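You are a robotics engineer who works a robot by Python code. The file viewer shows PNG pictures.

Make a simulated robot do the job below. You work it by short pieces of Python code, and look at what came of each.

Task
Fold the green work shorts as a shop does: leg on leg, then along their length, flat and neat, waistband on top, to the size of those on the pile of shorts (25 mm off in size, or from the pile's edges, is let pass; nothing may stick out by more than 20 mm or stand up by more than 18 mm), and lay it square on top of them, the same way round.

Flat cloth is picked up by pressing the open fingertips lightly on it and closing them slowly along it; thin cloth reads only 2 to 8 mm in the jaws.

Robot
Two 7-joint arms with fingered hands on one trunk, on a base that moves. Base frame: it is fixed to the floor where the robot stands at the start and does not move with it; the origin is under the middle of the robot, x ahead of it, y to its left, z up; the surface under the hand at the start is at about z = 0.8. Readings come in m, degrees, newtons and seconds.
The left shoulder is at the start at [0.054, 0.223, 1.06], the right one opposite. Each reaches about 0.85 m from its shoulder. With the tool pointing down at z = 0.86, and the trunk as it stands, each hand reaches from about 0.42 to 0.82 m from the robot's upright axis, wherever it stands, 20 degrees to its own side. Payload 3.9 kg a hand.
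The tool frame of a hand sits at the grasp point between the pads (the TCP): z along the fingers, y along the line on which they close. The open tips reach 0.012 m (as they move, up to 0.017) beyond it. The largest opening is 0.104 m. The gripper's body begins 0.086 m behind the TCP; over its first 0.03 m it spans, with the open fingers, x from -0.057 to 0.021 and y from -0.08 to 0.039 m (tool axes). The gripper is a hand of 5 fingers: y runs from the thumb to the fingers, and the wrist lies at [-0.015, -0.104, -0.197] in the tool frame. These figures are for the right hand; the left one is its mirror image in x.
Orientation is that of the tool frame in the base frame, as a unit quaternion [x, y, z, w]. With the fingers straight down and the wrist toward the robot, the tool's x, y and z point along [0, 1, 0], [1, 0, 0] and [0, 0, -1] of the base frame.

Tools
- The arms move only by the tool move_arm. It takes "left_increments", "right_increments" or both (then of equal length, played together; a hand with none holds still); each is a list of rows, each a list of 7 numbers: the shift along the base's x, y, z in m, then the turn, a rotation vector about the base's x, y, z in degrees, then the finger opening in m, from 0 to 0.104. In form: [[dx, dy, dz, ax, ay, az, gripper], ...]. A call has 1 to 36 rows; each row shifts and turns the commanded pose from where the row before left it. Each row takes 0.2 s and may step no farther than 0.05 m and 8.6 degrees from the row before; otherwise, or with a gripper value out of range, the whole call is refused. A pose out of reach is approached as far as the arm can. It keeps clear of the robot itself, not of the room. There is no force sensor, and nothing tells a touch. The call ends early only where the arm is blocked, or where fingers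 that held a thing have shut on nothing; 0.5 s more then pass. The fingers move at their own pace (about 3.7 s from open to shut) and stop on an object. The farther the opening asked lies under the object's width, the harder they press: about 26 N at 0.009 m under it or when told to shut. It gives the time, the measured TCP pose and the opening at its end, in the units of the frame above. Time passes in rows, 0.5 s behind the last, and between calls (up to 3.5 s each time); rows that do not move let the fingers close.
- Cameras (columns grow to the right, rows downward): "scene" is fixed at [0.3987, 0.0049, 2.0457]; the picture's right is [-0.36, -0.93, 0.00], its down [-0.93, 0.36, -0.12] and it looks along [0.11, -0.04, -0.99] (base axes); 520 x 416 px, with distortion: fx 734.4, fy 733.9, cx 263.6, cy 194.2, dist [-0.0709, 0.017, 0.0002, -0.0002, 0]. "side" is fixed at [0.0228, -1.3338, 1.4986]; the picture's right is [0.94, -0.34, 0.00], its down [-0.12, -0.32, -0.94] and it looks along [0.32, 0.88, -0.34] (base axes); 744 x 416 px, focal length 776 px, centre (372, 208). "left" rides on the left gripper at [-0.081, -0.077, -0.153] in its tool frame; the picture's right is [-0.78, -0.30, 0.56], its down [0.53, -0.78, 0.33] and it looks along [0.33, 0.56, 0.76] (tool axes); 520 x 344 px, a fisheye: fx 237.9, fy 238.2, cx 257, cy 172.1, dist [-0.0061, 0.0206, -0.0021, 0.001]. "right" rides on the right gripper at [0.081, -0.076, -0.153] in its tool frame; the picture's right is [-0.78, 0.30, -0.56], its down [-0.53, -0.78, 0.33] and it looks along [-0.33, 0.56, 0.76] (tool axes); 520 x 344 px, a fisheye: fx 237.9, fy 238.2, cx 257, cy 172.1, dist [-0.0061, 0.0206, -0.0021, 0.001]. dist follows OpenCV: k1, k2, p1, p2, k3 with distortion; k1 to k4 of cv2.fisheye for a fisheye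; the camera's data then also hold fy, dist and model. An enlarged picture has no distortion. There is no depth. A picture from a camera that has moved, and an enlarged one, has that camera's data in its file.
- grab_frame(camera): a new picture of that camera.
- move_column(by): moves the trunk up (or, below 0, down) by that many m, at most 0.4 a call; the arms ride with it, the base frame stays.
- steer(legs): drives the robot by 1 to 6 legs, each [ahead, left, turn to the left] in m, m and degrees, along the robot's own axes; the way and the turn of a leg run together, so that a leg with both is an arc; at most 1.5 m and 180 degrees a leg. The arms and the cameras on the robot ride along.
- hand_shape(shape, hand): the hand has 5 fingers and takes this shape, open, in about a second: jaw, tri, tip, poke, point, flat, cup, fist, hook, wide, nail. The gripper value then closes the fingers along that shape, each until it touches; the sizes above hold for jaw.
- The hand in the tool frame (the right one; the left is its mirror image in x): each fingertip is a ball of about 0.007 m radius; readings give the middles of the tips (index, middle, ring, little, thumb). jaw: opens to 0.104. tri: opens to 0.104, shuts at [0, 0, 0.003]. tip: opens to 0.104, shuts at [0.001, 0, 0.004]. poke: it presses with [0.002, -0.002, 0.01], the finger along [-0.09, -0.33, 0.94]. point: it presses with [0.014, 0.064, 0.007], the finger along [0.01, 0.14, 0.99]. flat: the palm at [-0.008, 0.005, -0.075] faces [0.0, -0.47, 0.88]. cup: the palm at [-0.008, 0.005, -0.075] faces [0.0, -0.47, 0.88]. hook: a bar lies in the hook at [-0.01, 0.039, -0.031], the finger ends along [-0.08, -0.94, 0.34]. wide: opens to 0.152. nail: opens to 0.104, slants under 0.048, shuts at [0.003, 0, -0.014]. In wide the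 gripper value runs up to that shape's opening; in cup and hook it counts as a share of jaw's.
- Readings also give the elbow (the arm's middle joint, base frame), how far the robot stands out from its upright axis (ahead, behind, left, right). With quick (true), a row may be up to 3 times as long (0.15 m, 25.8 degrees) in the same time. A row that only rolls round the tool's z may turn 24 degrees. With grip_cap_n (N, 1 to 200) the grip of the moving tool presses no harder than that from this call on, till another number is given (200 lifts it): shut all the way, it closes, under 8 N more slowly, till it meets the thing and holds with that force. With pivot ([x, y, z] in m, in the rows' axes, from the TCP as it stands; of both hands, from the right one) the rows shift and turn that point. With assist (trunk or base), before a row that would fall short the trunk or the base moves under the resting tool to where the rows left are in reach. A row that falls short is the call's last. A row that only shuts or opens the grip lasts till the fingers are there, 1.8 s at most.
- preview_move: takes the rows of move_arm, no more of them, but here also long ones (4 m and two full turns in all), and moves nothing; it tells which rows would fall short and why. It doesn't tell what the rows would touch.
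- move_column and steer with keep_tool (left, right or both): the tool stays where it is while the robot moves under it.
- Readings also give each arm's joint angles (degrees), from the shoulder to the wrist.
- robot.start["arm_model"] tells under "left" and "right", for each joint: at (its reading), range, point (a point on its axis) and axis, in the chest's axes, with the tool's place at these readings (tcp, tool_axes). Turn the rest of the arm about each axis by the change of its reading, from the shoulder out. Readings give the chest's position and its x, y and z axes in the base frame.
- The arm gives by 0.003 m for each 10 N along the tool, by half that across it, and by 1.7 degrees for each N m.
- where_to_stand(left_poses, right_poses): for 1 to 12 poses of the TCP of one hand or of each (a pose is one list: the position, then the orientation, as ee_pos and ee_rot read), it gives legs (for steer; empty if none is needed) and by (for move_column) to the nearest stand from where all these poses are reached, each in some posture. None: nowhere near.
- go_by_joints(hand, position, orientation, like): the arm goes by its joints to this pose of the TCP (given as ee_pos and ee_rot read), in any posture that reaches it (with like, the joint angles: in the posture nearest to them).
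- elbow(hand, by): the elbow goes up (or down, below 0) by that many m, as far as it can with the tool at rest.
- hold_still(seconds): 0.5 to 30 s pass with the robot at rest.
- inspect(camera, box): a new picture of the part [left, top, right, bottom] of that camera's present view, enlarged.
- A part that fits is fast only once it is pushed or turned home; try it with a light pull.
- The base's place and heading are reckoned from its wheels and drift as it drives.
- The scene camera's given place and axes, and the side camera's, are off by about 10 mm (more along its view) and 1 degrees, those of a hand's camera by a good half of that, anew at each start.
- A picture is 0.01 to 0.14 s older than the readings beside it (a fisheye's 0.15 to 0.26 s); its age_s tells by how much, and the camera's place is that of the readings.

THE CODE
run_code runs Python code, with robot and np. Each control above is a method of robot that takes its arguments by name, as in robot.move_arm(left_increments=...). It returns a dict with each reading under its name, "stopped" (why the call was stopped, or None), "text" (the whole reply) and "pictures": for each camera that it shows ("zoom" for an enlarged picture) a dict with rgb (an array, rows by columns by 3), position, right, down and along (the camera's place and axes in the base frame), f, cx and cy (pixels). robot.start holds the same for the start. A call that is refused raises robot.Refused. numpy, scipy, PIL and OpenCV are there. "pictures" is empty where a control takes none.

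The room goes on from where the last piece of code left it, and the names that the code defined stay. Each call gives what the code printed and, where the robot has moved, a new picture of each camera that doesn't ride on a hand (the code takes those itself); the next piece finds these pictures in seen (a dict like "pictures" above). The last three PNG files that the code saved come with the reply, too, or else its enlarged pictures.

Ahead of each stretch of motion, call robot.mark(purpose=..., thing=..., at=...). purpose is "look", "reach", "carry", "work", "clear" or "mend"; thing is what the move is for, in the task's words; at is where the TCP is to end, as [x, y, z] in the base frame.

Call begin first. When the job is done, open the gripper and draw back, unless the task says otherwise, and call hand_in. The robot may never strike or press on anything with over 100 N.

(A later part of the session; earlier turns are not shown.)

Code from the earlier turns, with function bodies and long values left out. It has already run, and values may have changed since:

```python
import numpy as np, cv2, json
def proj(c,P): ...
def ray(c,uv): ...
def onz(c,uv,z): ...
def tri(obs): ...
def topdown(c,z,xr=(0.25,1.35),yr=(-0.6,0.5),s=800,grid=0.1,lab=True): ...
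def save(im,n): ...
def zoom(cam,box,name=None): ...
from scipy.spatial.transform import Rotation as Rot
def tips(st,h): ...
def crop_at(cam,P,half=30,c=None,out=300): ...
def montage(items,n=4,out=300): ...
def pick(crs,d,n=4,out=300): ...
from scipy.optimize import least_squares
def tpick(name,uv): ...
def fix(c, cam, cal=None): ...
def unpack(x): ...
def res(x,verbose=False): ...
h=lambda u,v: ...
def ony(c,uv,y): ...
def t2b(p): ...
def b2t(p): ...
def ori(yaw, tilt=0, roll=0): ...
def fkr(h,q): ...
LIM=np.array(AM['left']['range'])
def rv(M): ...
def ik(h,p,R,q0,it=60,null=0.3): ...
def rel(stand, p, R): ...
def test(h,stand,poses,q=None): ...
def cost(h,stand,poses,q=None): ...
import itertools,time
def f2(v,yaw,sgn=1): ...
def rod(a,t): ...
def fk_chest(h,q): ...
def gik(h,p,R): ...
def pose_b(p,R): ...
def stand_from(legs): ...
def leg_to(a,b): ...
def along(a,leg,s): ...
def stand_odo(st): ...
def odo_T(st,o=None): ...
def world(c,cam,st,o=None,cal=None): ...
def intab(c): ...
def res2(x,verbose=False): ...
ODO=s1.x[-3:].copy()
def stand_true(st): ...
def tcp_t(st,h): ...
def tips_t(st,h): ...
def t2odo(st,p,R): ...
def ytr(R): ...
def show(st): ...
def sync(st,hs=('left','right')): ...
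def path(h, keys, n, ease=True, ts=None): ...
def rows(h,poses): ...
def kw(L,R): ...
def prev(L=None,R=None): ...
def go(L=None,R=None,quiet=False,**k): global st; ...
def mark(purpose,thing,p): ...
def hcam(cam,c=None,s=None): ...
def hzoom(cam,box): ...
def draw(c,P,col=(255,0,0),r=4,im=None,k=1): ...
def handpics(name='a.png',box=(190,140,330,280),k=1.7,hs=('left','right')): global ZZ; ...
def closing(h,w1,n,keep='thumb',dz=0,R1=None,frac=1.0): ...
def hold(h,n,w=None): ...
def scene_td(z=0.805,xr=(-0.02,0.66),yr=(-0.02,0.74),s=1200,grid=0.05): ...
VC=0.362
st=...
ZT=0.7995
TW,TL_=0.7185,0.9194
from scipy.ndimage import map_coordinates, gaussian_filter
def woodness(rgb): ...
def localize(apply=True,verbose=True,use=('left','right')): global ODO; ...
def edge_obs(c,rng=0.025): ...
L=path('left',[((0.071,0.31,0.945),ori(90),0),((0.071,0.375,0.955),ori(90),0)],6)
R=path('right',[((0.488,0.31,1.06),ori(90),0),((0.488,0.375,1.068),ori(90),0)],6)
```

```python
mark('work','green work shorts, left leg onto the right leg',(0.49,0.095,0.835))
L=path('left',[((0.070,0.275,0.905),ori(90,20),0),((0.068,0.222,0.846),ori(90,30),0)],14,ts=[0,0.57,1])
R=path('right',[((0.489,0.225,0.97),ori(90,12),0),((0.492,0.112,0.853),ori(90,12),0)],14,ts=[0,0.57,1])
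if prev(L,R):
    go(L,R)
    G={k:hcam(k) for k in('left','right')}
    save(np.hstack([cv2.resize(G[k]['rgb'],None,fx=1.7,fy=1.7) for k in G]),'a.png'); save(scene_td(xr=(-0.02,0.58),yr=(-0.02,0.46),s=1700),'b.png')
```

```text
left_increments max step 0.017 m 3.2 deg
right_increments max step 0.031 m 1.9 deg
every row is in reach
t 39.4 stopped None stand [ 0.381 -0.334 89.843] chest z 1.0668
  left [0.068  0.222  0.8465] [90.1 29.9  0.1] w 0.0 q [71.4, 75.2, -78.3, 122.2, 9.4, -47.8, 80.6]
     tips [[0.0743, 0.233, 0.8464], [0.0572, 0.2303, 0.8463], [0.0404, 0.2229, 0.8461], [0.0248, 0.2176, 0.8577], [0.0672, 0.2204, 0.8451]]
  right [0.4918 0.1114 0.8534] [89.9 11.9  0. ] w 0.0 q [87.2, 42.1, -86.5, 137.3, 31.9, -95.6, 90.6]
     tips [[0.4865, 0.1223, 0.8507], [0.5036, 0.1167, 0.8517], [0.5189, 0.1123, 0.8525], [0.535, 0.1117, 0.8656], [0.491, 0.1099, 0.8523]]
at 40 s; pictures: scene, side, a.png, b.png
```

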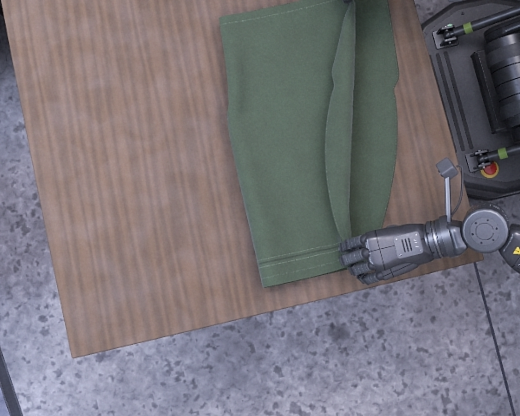

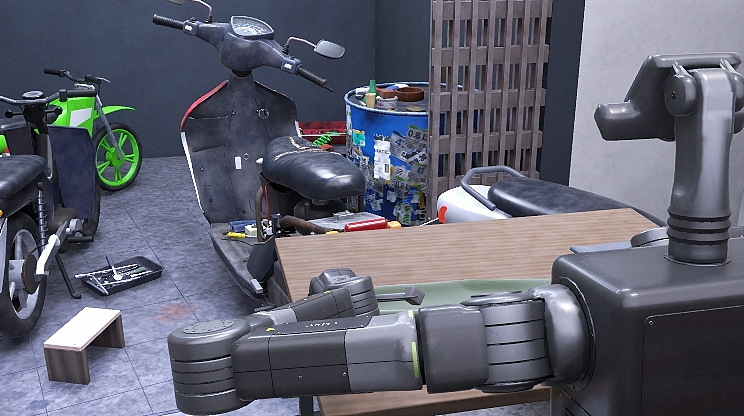

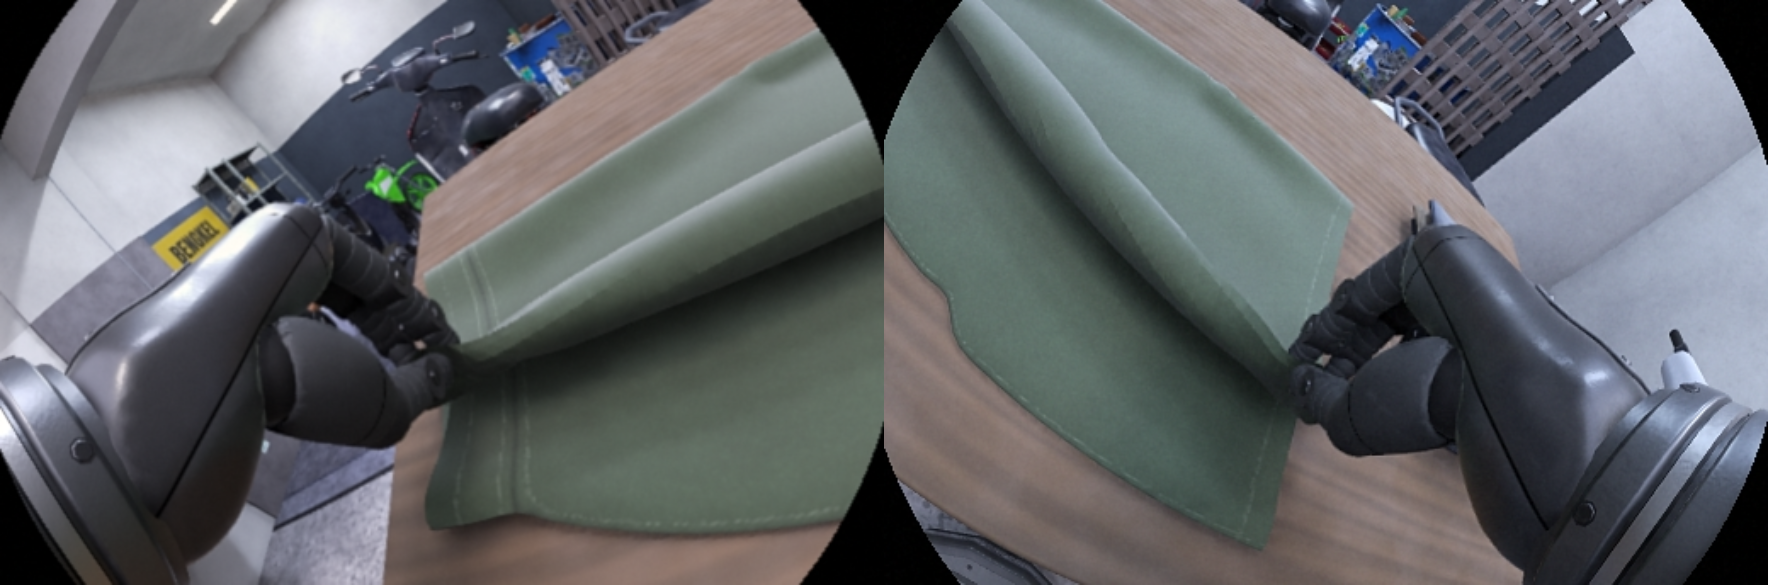

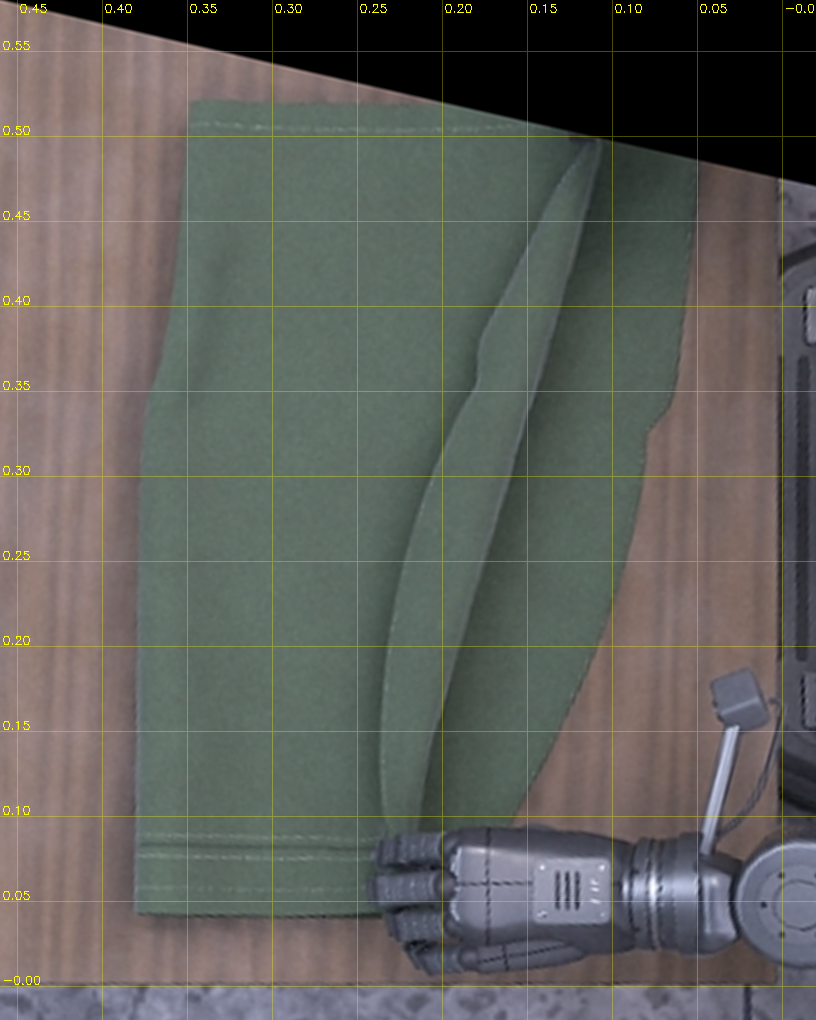

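```python
L=path('left',[((0.067,0.200,0.846),ori(90,35),0),((0.066,0.186,0.836),ori(90,38),0)],5)
R=path('right',[((0.493,0.092,0.852),ori(90,8),0),((0.494,0.079,0.840),ori(90,6),0)],5)
if prev(L,R):
    go(L,R)
    G={k:hcam(k) for k in('left','right')}
    save(np.hstack([cv2.resize(G[k]['rgb'],None,fx=1.7,fy=1.7) for k in G]),'a.png'); save(scene_td(xr=(-0.02,0.58),yr=(-0.02,0.46),s=1700),'b.png')
```

```text
left_increments max step 0.009 m 2.1 deg
right_increments max step 0.009 m 1.7 deg
every row is in reach
t 41.8 stopped None stand [ 0.381 -0.334 89.843] chest z 1.066
  left [0.0664 0.186  0.8368] [90.1 37.9  0.2] w 0.0 q [61.5, 80.3, -78.6, 128.9, -14.6, -49.5, 97.7]
     tips [[0.0726, 0.1969, 0.8382], [0.0555, 0.1942, 0.8378], [0.0388, 0.1868, 0.8366], [0.0232, 0.18, 0.8474], [0.0656, 0.1846, 0.8352]]
  right [0.4939 0.0785 0.8402] [89.8  6.   0.1] w 0.0 q [87.0, 42.5, -86.5, 140.2, 37.7, -97.3, 92.7]
     tips [[0.4885, 0.0891, 0.8364], [0.5056, 0.0836, 0.838], [0.5209, 0.0793, 0.8392], [0.537, 0.08, 0.8522], [0.4931, 0.0769, 0.8392]]
at 42 s; pictures: scene, side, a.png, b.png
```

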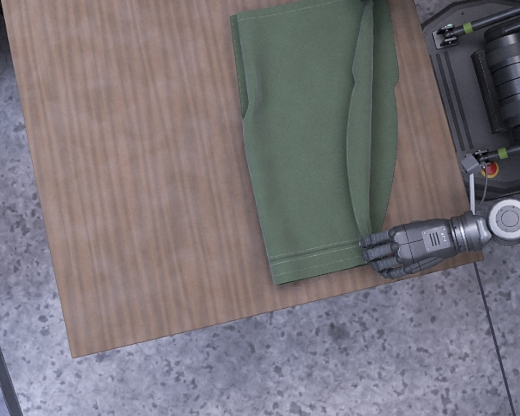

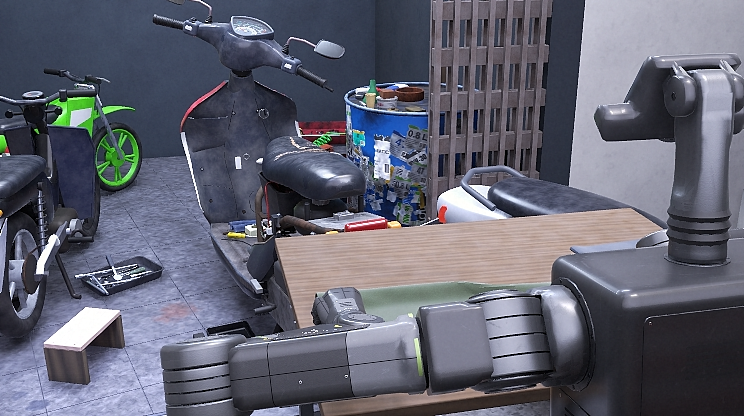

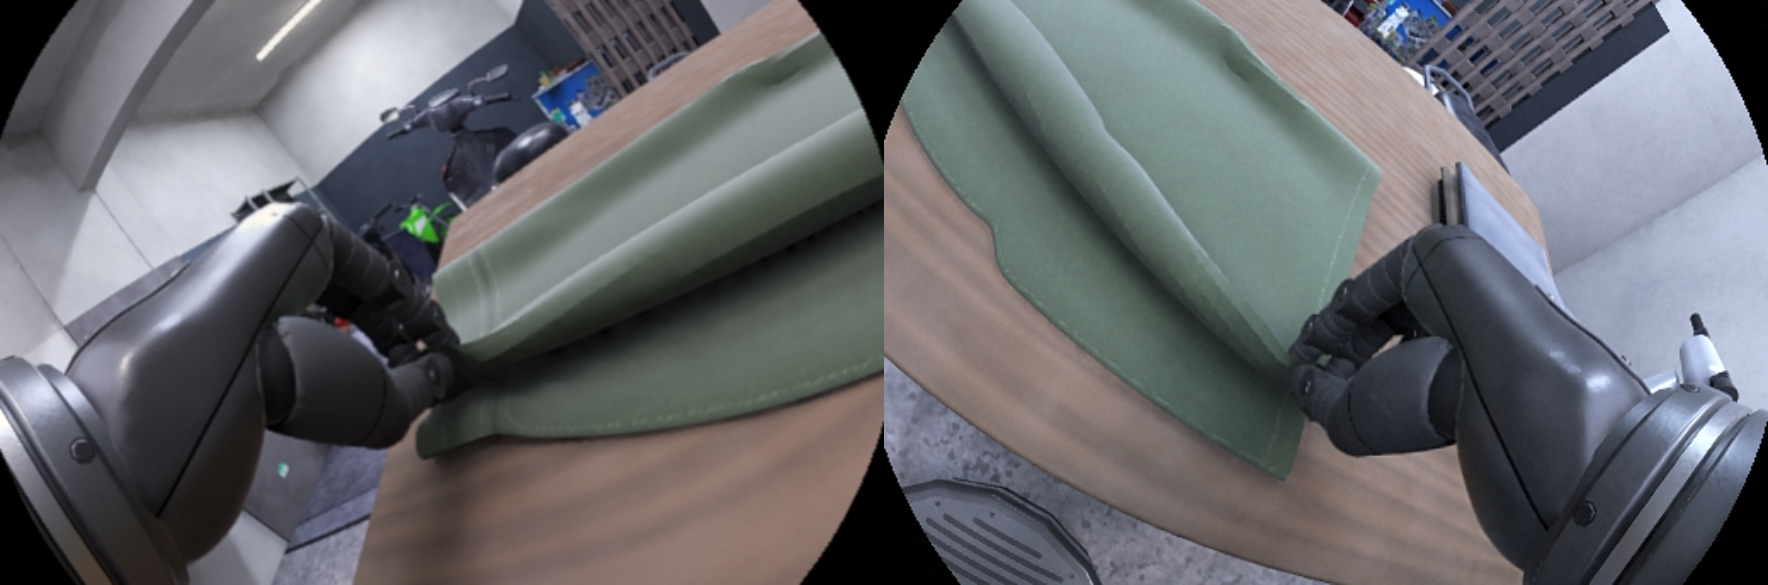

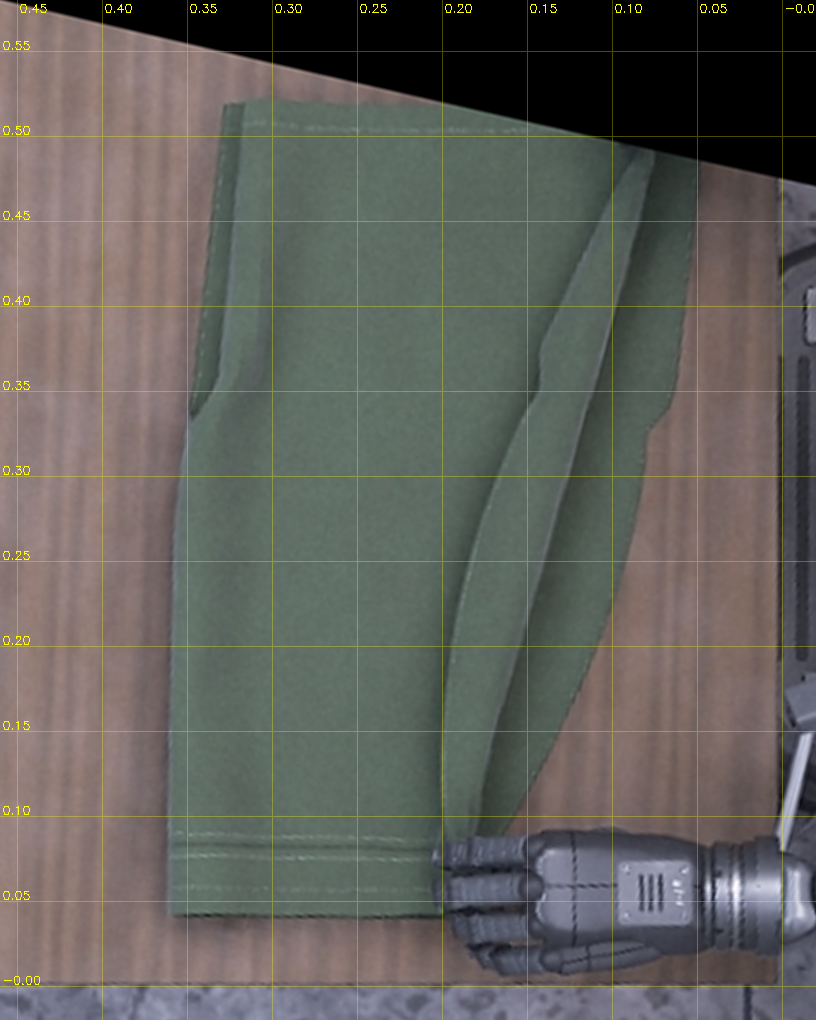

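```python
def at_f(pf,R,w): return (np.array(pf)-R.apply([0,w/2+0.008,0.004]),R,w)   # pose from the fingers' place
def at_t(pt,R,w): return (np.array(pt)-R.apply([0,-w/2-0.008,0.003]),R,w)  # pose from the thumb's place
mark('clear','green work shorts, outer seam',(0.49,0.06,0.90))
L=path('left',[at_f((0.066,0.192,0.840),ori(90,22),0.022),at_f((0.066,0.165,0.838),ori(90,10),0.035),at_f((0.068,0.145,0.87),ori(90,3),0.04),at_f((0.075,0.15,0.92),ori(90,0),0.04)],14,ease=False,ts=[0,0.29,0.57,0.79,1])
R=path('right',[at_f((0.494,0.085,0.837),ori(90,0),0.022),at_f((0.494,0.055,0.835),ori(90,-12),0.035),at_f((0.492,0.04,0.87),ori(90,-16),0.04),at_f((0.485,0.055,0.92),ori(90,-14),0.04)],14,ease=False,ts=[0,0.29,0.57,0.79,1])
if prev(L,R):
    go(L,R)
    G={k:hcam(k) for k in('left','right')}
    save(np.hstack([cv2.resize(G[k]['rgb'],None,fx=1.7,fy=1.7) for k in G]),'a.png'); save(scene_td(xr=(-0.02,0.58),yr=(-0.02,0.46),s=1700),'b.png')
```

```text
left_increments max step 0.020 m 3.9 deg
right_increments max step 0.020 m 3.1 deg
every row is in reach
t 45.3 stopped None stand [ 0.381 -0.334 89.843] chest z 1.0659
  left [0.0756 0.122  0.9251] [90.   0.2  0.2] w 0.0393 q [91.7, 77.0, -68.7, 127.6, 68.6, -78.6, 51.1]
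     tips [[0.0816, 0.1488, 0.9211], [0.0646, 0.149, 0.9211], [0.0478, 0.1507, 0.9253], [0.0328, 0.151, 0.9371], [0.0754, 0.0953, 0.9221]]
  right [0.485  0.029  0.9314] [ 89.8 -13.8   0.1] w 0.039 q [105.8, 39.6, -77.0, 133.3, 82.6, -100.1, 91.7]
     tips [[0.4795, 0.0538, 0.9211], [0.4959, 0.0545, 0.921], [0.5119, 0.0554, 0.9252], [0.5274, 0.0601, 0.9362], [0.4856, 0.0013, 0.9354]]
at 45 s; pictures: scene, side, a.png, b.png
```

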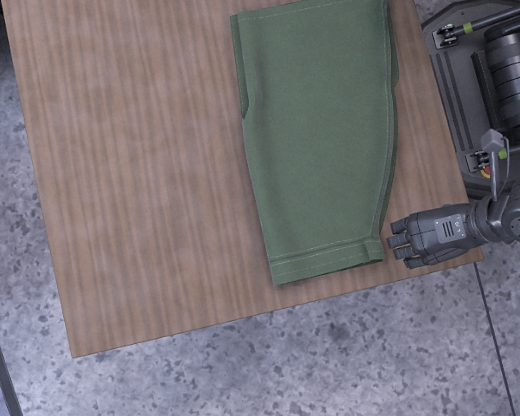

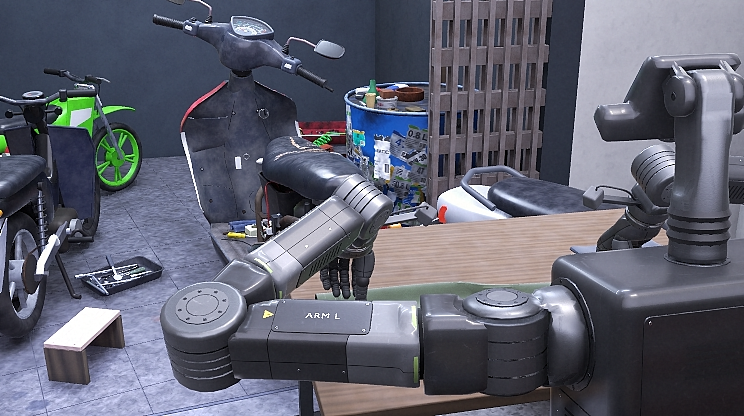

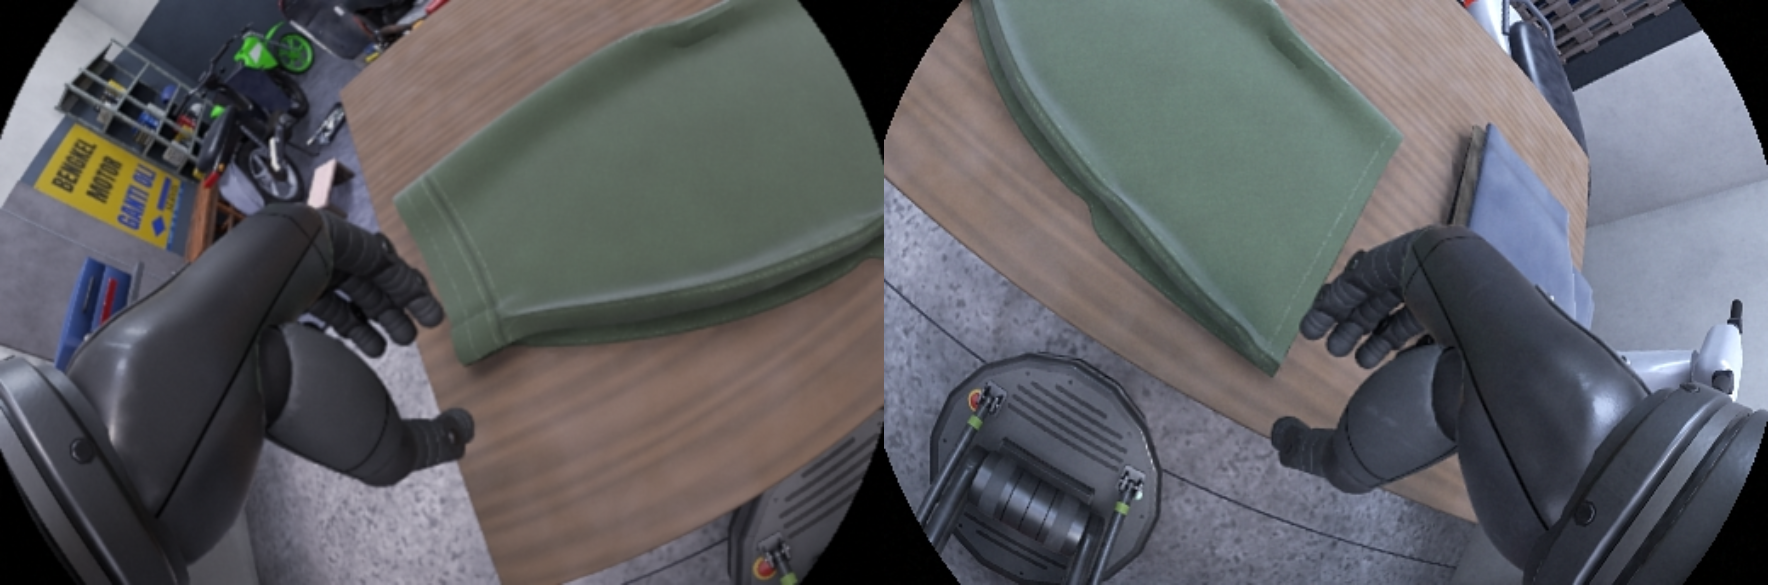

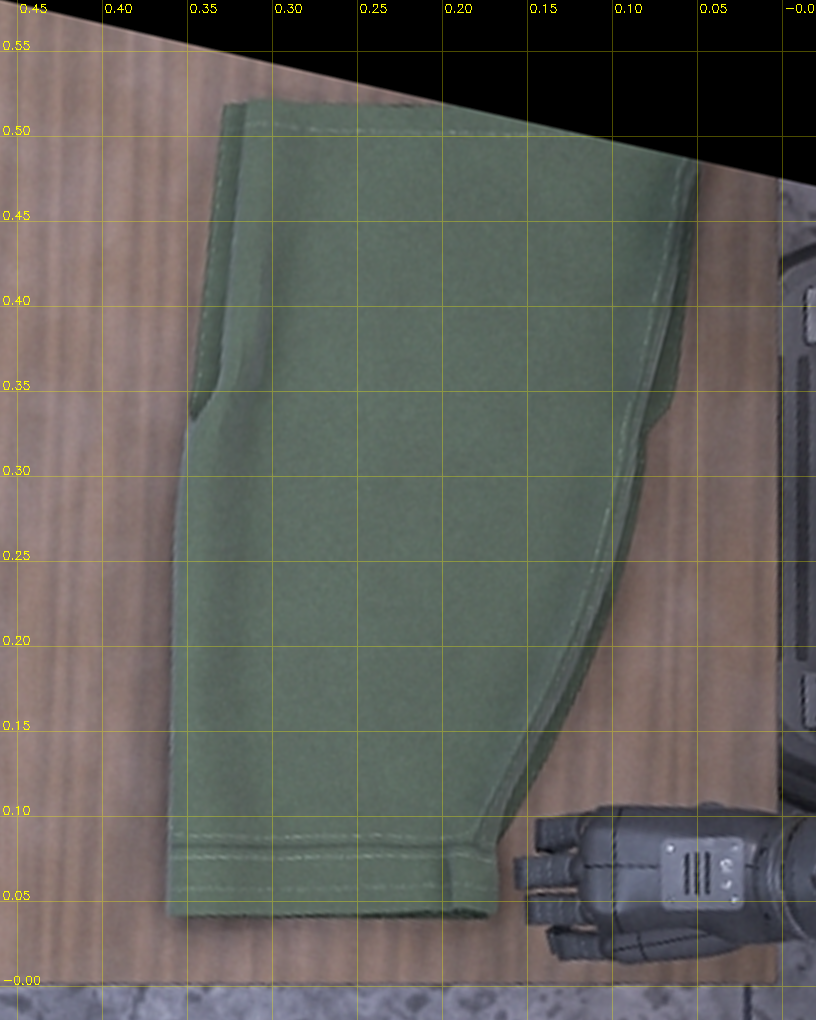

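```python
def gam(im,g=0.75): return np.clip((im/255.)**g*255,0,255).astype(np.uint8)
a=zoom('scene',[330,190,420,290]); b=zoom('scene',[330,0,420,110]); 
save(np.hstack([cv2.resize(gam(z['rgb']),None,fx=1.7,fy=1.7,interpolation=cv2.INTER_CUBIC) for z in (a,b)]),'a.png')
ZL=hzoom('left',[225,120,345,240]); ZR=hzoom('right',[140,130,260,250])
save(np.hstack([cv2.resize(gam(z['rgb']),None,fx=1.7,fy=1.7,interpolation=cv2.INTER_CUBIC) for z in (ZL,ZR)]),'b.png')
ZL2=hzoom('left',[330,0,480,200]); ZR2=hzoom('right',[60,0,260,160])
save(np.hstack([cv2.resize(gam(z['rgb']),None,fx=1.7,fy=1.7,interpolation=cv2.INTER_CUBIC) for z in (ZL2,ZR2)]),'c.png')
SA,SB=intab(fix(a,'scene')),intab(fix(b,'scene'))
```

```text
at 45 s; pictures: a.png, b.png, c.png
```

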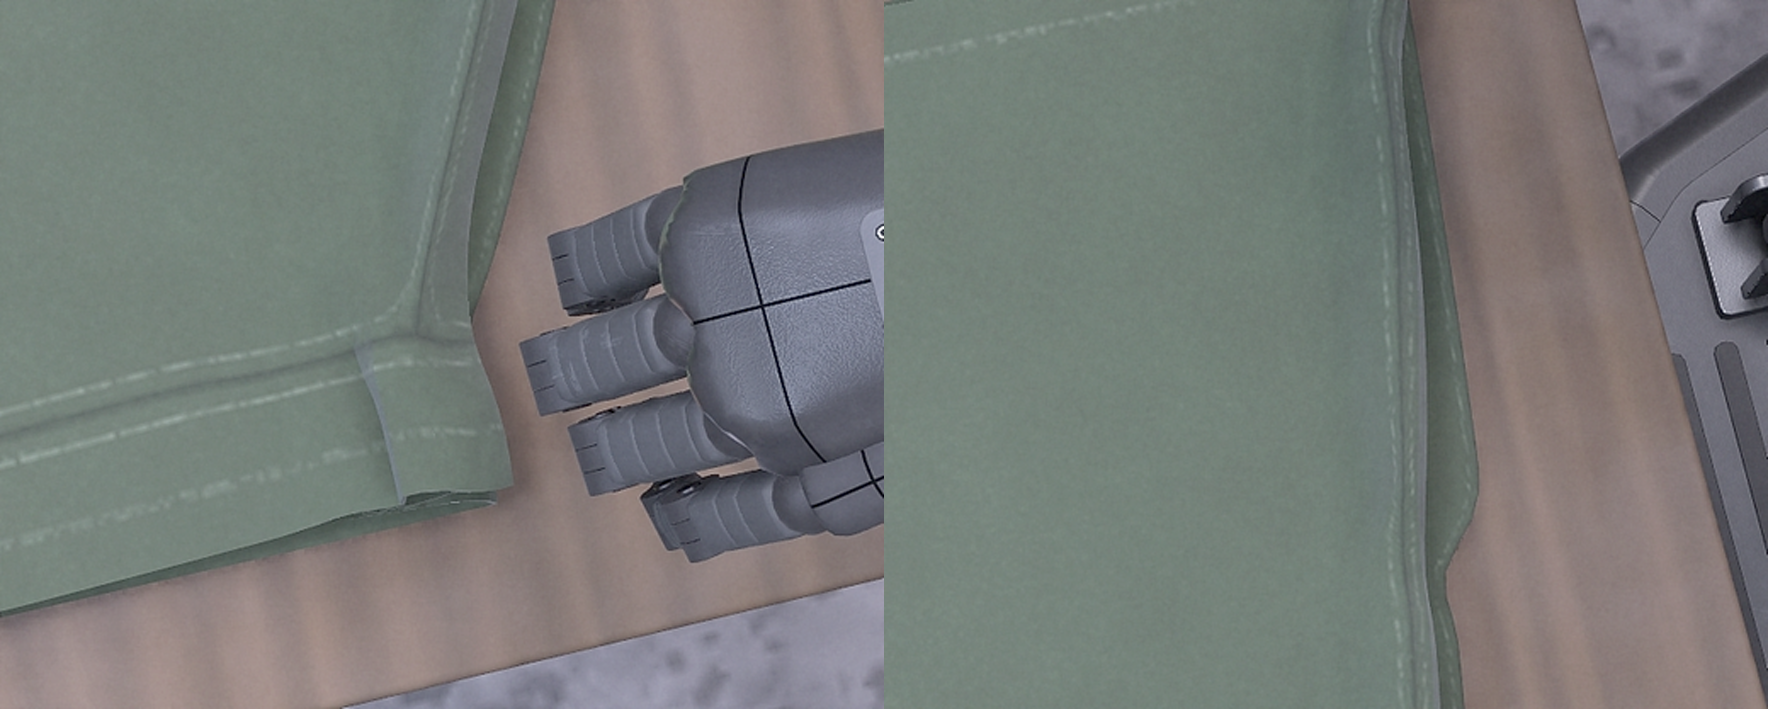

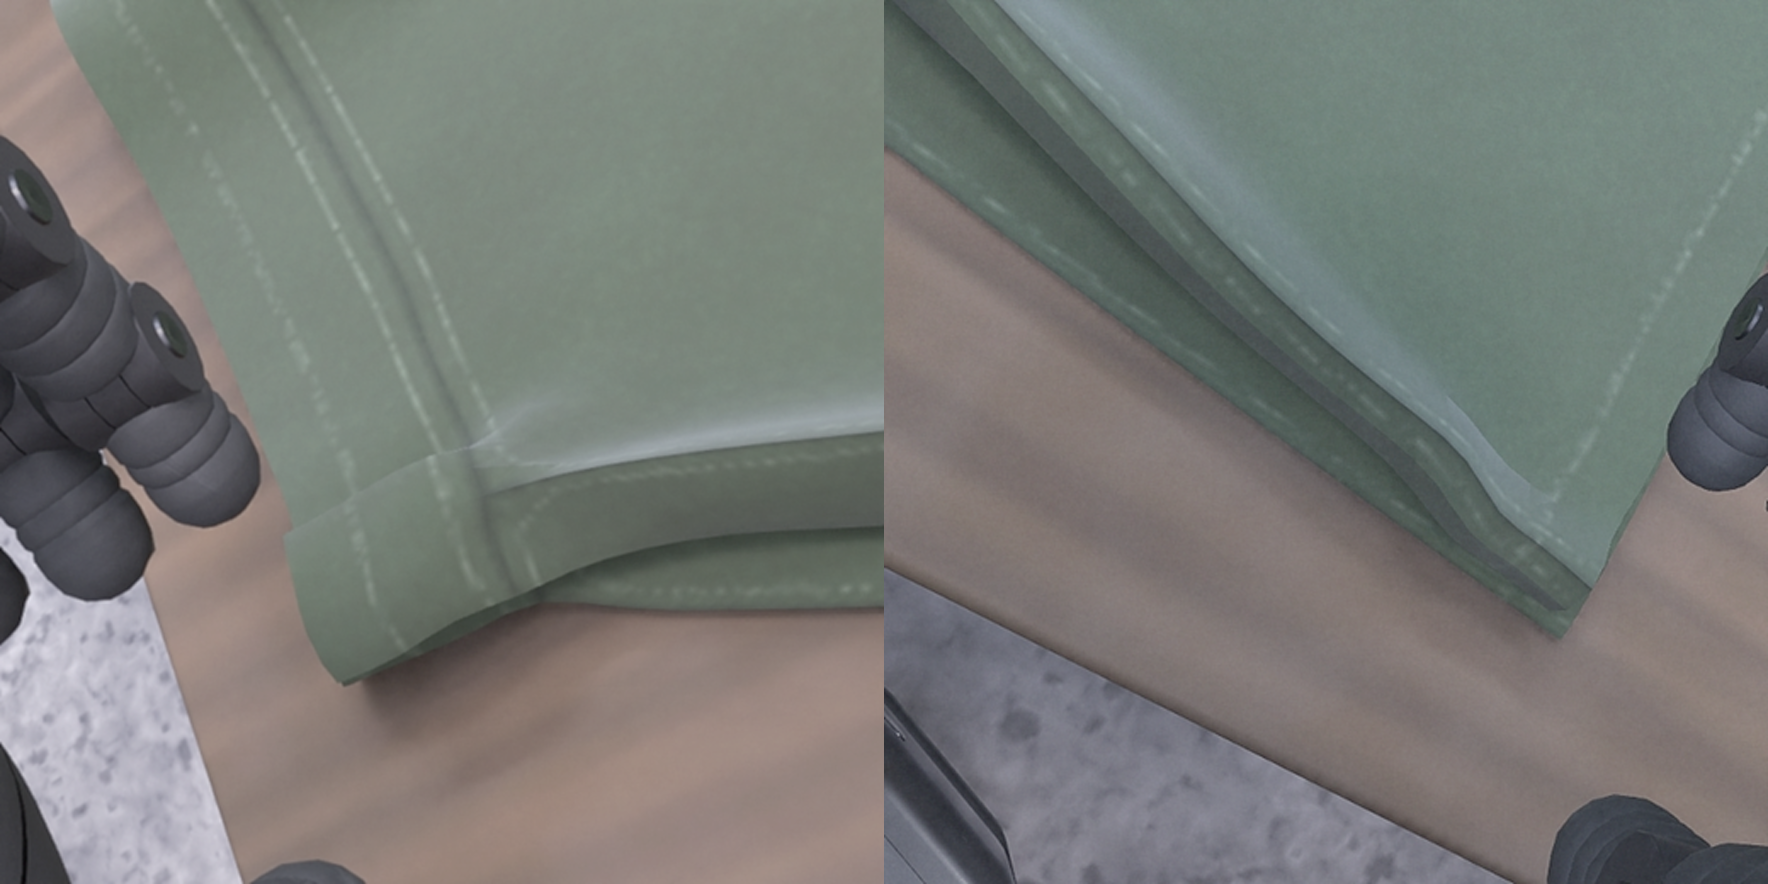

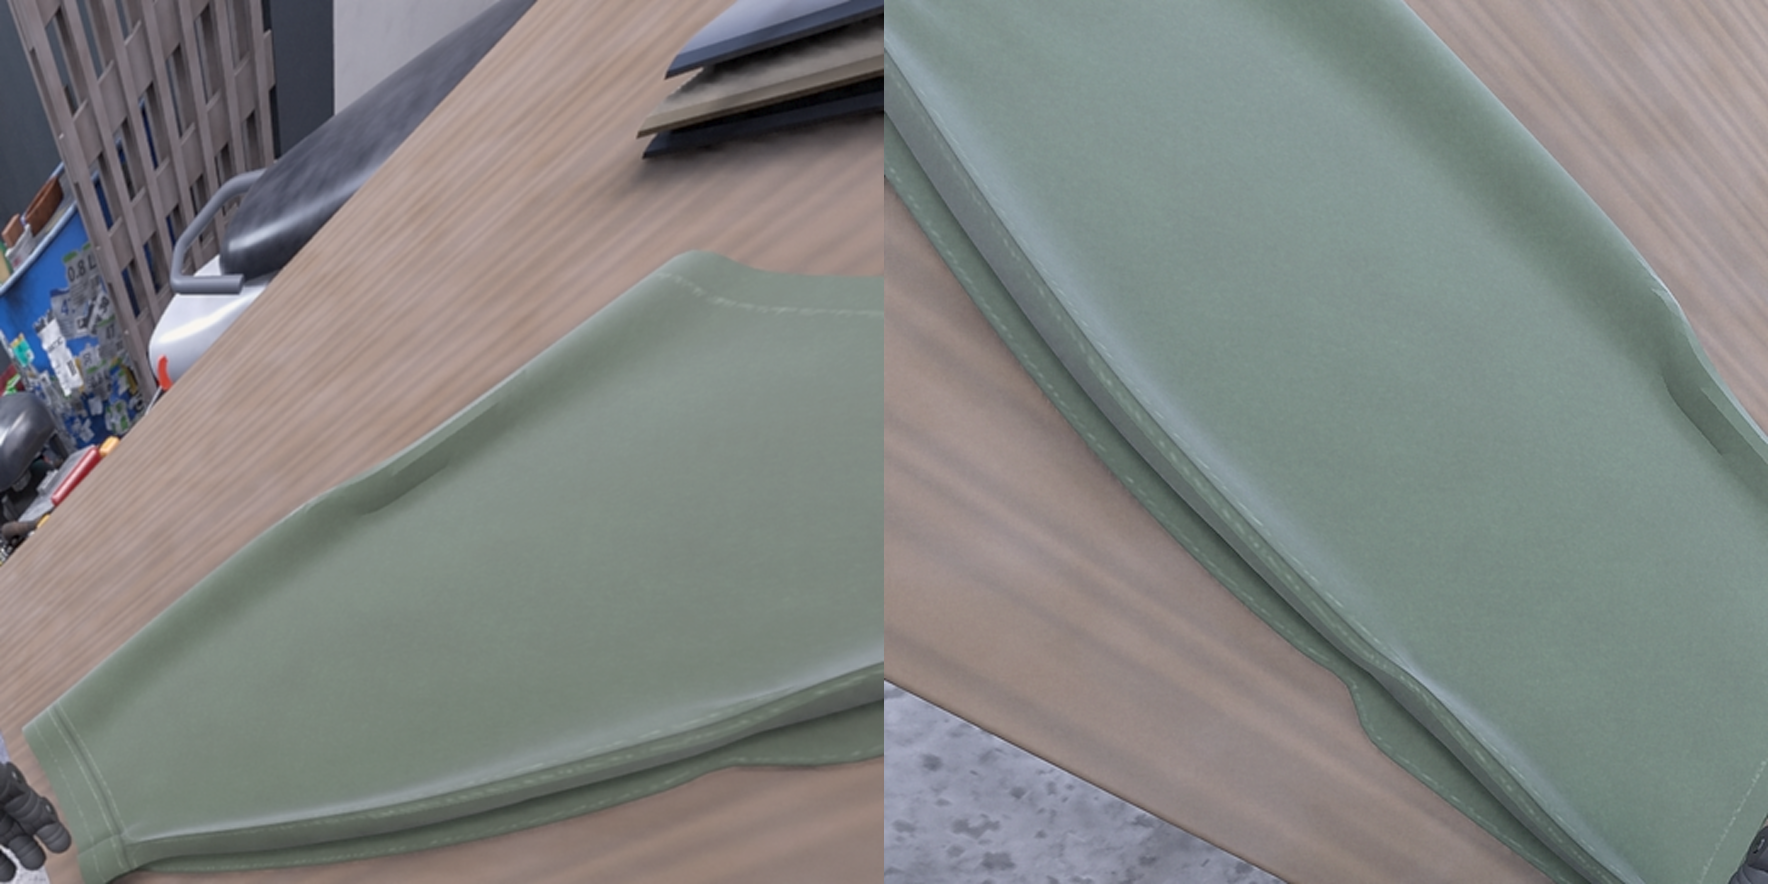

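```python
s17=lambda u,v:((u+0.5)/1.7-0.5,(v+0.5)/1.7-0.5)
for n,a_,b_ in (('seam junction',(418,337),(487,492)),('waist roll top corner',(401,503),(286,541)),('waist roll outer corner',(512,485),(345,684)),('roll at band seam',(357,346),(466,450))):
    p,e=tri([(SA,s17(*a_)),(ZL,s17(*b_))]); print(n,p.round(4),np.round(e,4))
ZW=hzoom('left',[215,85,305,175]); SW=intab(fix(zoom('scene',[255,235,335,300]),'scene'))
save(np.hstack([cv2.resize(gam(z['rgb']),None,fx=1.7,fy=1.7,interpolation=cv2.INTER_CUBIC)[:709] for z in (ZW,SW)]),'a.png')
sd=intab(fix(zoom('side',[300,270,440,370]),'side')); save(cv2.resize(gam(sd['rgb']),None,fx=1.7,fy=1.7),'b.png')
```

```text
seam junction [0.0812 0.1833 0.8181] [0.0002 0.0002]
waist roll top corner [0.0433 0.1967 0.8193] [0.0011 0.0011]
waist roll outer corner [0.0412 0.1687 0.8131] [0.0012 0.0012]
roll at band seam [0.0811 0.1964 0.8124] [0.0019 0.0019]
at 45 s; pictures: a.png, b.png
```

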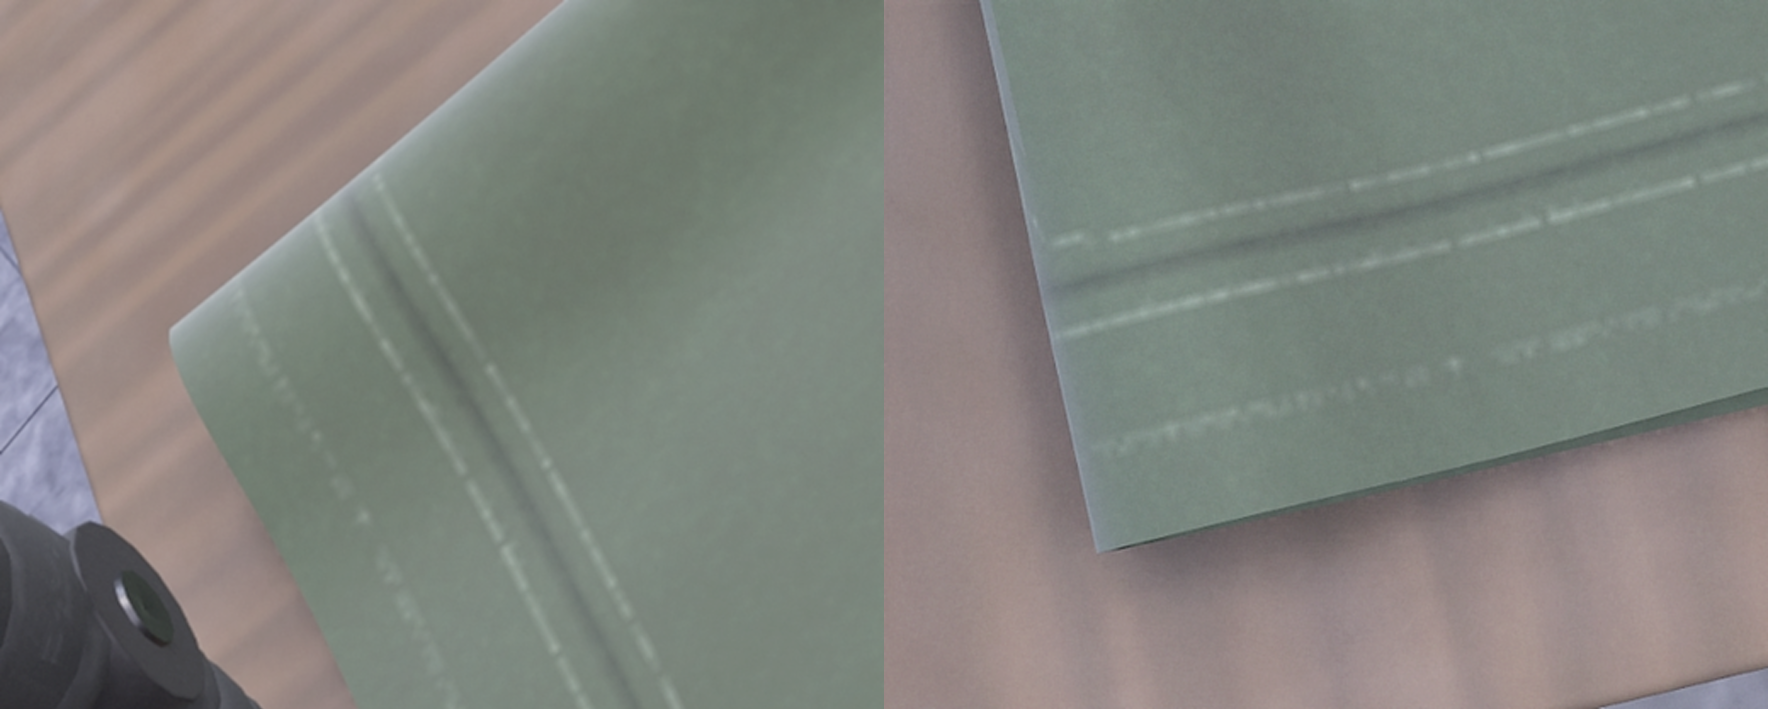

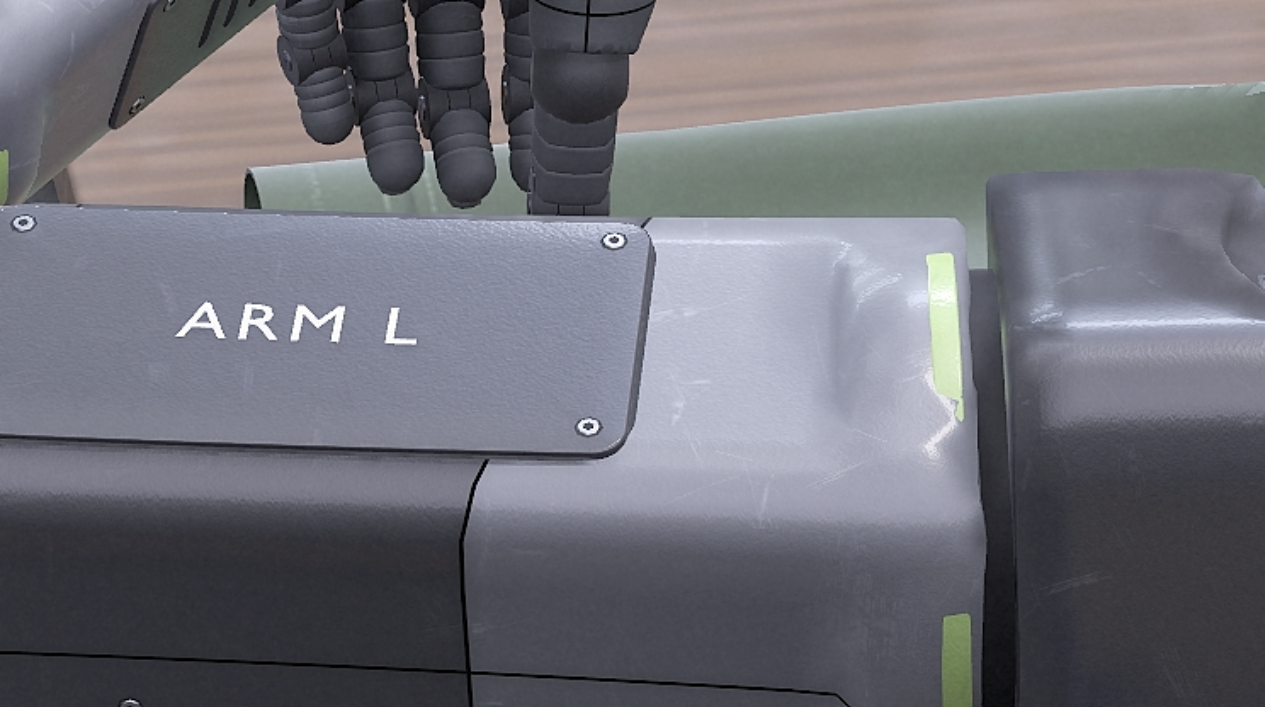

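```python
def track(h,stand,poses):
    out=[]; q=None
    for p,R in poses:
        pr,Rr=rel(stand,p,R); sc=-1
        if q is not None:
            q2,ep,er,el=ik(h,pr,Rr,q,28,0.5); e=ep+er*0.003
            sc=-e*1000 if e>0.002 else np.minimum(q2-LIM[:,0],LIM[:,1]-q2).min()
            if sc>0 or e<0.05: q=q2
        if q is None or sc<-50: sc,q,el=gik(h,pr,Rr)
        out.append(sc)
    return np.array(out)
def F2(v,yaw,tend): return [((0.065,v,0.812),ori(yaw)),((0.03,v,0.84),ori(yaw)),((0.15,v,0.94),ori(yaw)),((0.28,v,1.05),ori(yaw)),((0.41,v,0.95),ori(yaw)),((0.54,v,0.85),ori(yaw,tend))]
G3L=[((0.305,0.335,0.815),ori(0))]; G3R=[((0.305,0.11,0.815),ori(10))]
t0=time.time(); RES=[]
for hd in (45,55,65,75,90):
    for u in (0.0,0.08,0.16,0.24,0.32):
        for v in (-0.2,-0.26,-0.32):
            if np.hypot(max(0.02-u,0,u-0.08),0.02-v)<0.30: continue
            s=(u,v,hd); a=track('left',s,F2(0.338,0,0)); 
            if a.min()<-30: continue
            b=track('right',s,F2(0.19,180,0))
            c=track('left',s,G3L); d=track('right',s,G3R)
            print(s,a.round(0),b.round(0),c.round(0),d.round(0))
print(time.time()-t0)
```

```text
(0.16, -0.32, 45) [38. 38. 38. 28. 42. 29.] [-343. -376. -261. -146.  -69.  -70.] [55.] [-79.]
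(0.24, -0.26, 45) [35. 32. 37. 27. 45. 55.] [-341. -386. -224. -101.    7.   11.] [41.] [-141.]
(0.24, -0.32, 45) [36. 38. 34. 25. 42. 52.] [-430. -465. -335. -258. -145.  -57.] [56.] [-203.]
(0.32, -0.2, 45) [20. 18. 28. 24. 31. 41.] [-384. -432. -247.  -68.   12.   24.] [25.] [-229.]
(0.32, -0.26, 45) [30. 29. 30. 21. 43. 55.] [-452. -492. -327. -188.    1.   11.] [39.] [-267.]
(0.32, -0.32, 45) [37. 29. 27. 19. 40. 53.] [-521. -563. -418. -323. -161.  -51.] [46.] [-323.]
(0.16, -0.32, 55) [ 47.  44.  33.  28.  40. -26.] [-234. -280. -120.  -78.    8.  -35.] [51.] [4.]
(0.24, -0.26, 55) [38. 38. 38. 29. 44. 49.] [-244. -298. -101.    7.   24.   26.] [48.] [-54.]
(0.24, -0.32, 55) [39. 38. 31. 25. 40. 37.] [-343. -388. -228. -136.    9.   -5.] [50.] [-96.]
(0.32, -0.2, 55) [36. 34. 35. 27. 38. 51.] [-304. -359. -151.    6.   25.   35.] [31.] [-157.]
(0.32, -0.26, 55) [35. 37. 33. 25. 43. 54.] [-371. -420. -232.  -53.   16.   29.] [45.] [-182.]
(0.32, -0.32, 55) [33. 33. 28. 22. 39. 50.] [-454. -496. -334. -185.    2.   13.] [50.] [-231.]
(0.24, -0.26, 65) [47. 41. 33. 29. 42. 29.] [-117. -185.    6.   21.   31.   29.] [51.] [3.]
(0.24, -0.32, 65) [ 38.  33.  29.  26.  39. -17.] [-226. -288.  -72.   10.   27.   24.] [47.] [1.]
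(0.32, -0.2, 65) [38. 37. 36. 28. 44. 50.] [-205. -269.  -28.   17.   37.   37.] [38.] [-80.]
(0.32, -0.26, 65) [40. 36. 30. 25. 41. 46.] [-274. -332. -108.   10.   30.   34.] [51.] [-93.]
(0.32, -0.32, 65) [33. 27. 25. 23. 38. 37.] [-366. -416. -222.  -42.   21.   30.] [45.] [-125.]
(0.24, -0.26, 75) [40. 35. 32. 29. 36. -8.] [  5. -31.  19.  31.  32.  31.] [48.] [3.]
(0.32, -0.2, 75) [43. 37. 31. 28. 43. 34.] [ -77. -156.   10.   28.   39.   39.] [47.] [-40.]
(0.32, -0.26, 75) [36. 30. 28. 26. 40. 28.] [-146. -221.    6.   23.   37.   36.] [46.] [-17.]
(0.32, -0.32, 75) [ 29.  24.  25.  23.  35. -15.] [-215. -285.  -57.   16.   33.   33.] [41.] [-20.]
(0.32, -0.2, 90) [35. 30. 31. 29. 31.  9.] [14.  7. 28. 38. 26. 27.] [46.] [-25.]
16.2451274394989
at 45 s; pictures: none, as the robot has not moved
```

```python
def F2(v,yaw,tend): return [((0.065,v,0.812),ori(yaw)),((0.03,v,0.84),ori(yaw)),((0.15,v,0.94),ori(yaw)),((0.28,v,1.05),ori(yaw)),((0.41,v,0.95),ori(yaw,tend/2)),((0.535,v,0.85),ori(yaw,tend)),((0.57,v,0.88),ori(yaw,0))]
for s in [(0.32,-0.2,90),(0.30,-0.21,86),(0.32,-0.19,86),(0.30,-0.2,83),(0.34,-0.17,88),(0.28,-0.22,82),(0.32,-0.17,84),(0.34,-0.15,86)]:
    print(s,round(np.hypot(s[0]-0.08,0.02-s[1]),3),track('left',s,F2(0.338,0,-10)).round(0),track('right',s,F2(0.19,180,20)).round(0))
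def emul(stand,p,R):
    cur=stand_true(st); pr,Rr=rel(stand,p,R); Rs=Rot.from_euler('z',cur[2],degrees=True)
    return Rs.apply(pr)+[cur[0],cur[1],0],Rs*Rr
for s in [(0.30,-0.21,86),(0.32,-0.19,86),(0.33,-0.17,86)]:
    L=[(*emul(s,p,R),0.04) for p,R in [((0.065,0.338,0.87),ori(0))]+F2(0.338,0,-10)]
    R=[(*emul(s,p,R),0.04) for p,R in [((0.065,0.19,0.87),ori(180))]+F2(0.19,180,20)]
    print(s); prev(L,R)
```

```text
(0.32, -0.2, 90) 0.326 [35. 30. 31. 29. 29. -7. -7.] [14.  7. 28. 38. 25. 32. 29.]
(0.3, -0.21, 86) 0.318 [37. 32. 31. 29. 31. -8. -7.] [12.  5. 26. 37. 31. 39. 32.]
(0.32, -0.19, 86) 0.319 [37. 32. 31. 29. 36. 11. 11.] [ 9.  2. 23. 38. 26. 33. 30.]
(0.3, -0.2, 83) 0.311 [39. 34. 32. 30. 37. 10. 10.] [ 9.  2. 23. 37. 31. 40. 32.]
(0.34, -0.17, 88) 0.322 [37. 31. 31. 29. 38. 14. 14.] [ 8.  1. 22. 40. 21. 26. 23.]
(0.28, -0.22, 82) 0.312 [ 39.  34.  32.  30.  33. -22. -20.] [10.  4. 24. 35. 37. 36. 30.]
(0.32, -0.17, 84) 0.306 [40. 34. 32. 30. 40. 17. 17.] [ 7. -8. 21. 39. 24. 31. 27.]
(0.34, -0.15, 86) 0.311 [40. 34. 32. 30. 41. 19. 19.] [  6. -24.  20.  37.  18.  23.  20.]
(0.3, -0.21, 86)
left_increments max step 0.170 m 86.2 deg
right_increments max step 0.371 m 94.6 deg
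every row is in reach
(0.32, -0.19, 86)
left_increments max step 0.170 m 86.2 deg
right_increments max step 0.388 m 94.6 deg
every row is in reach
(0.33, -0.17, 86)
left_increments max step 0.170 m 86.2 deg
right_increments max step 0.398 m 94.6 deg
every row is in reach
at 45 s; pictures: scene, side
```

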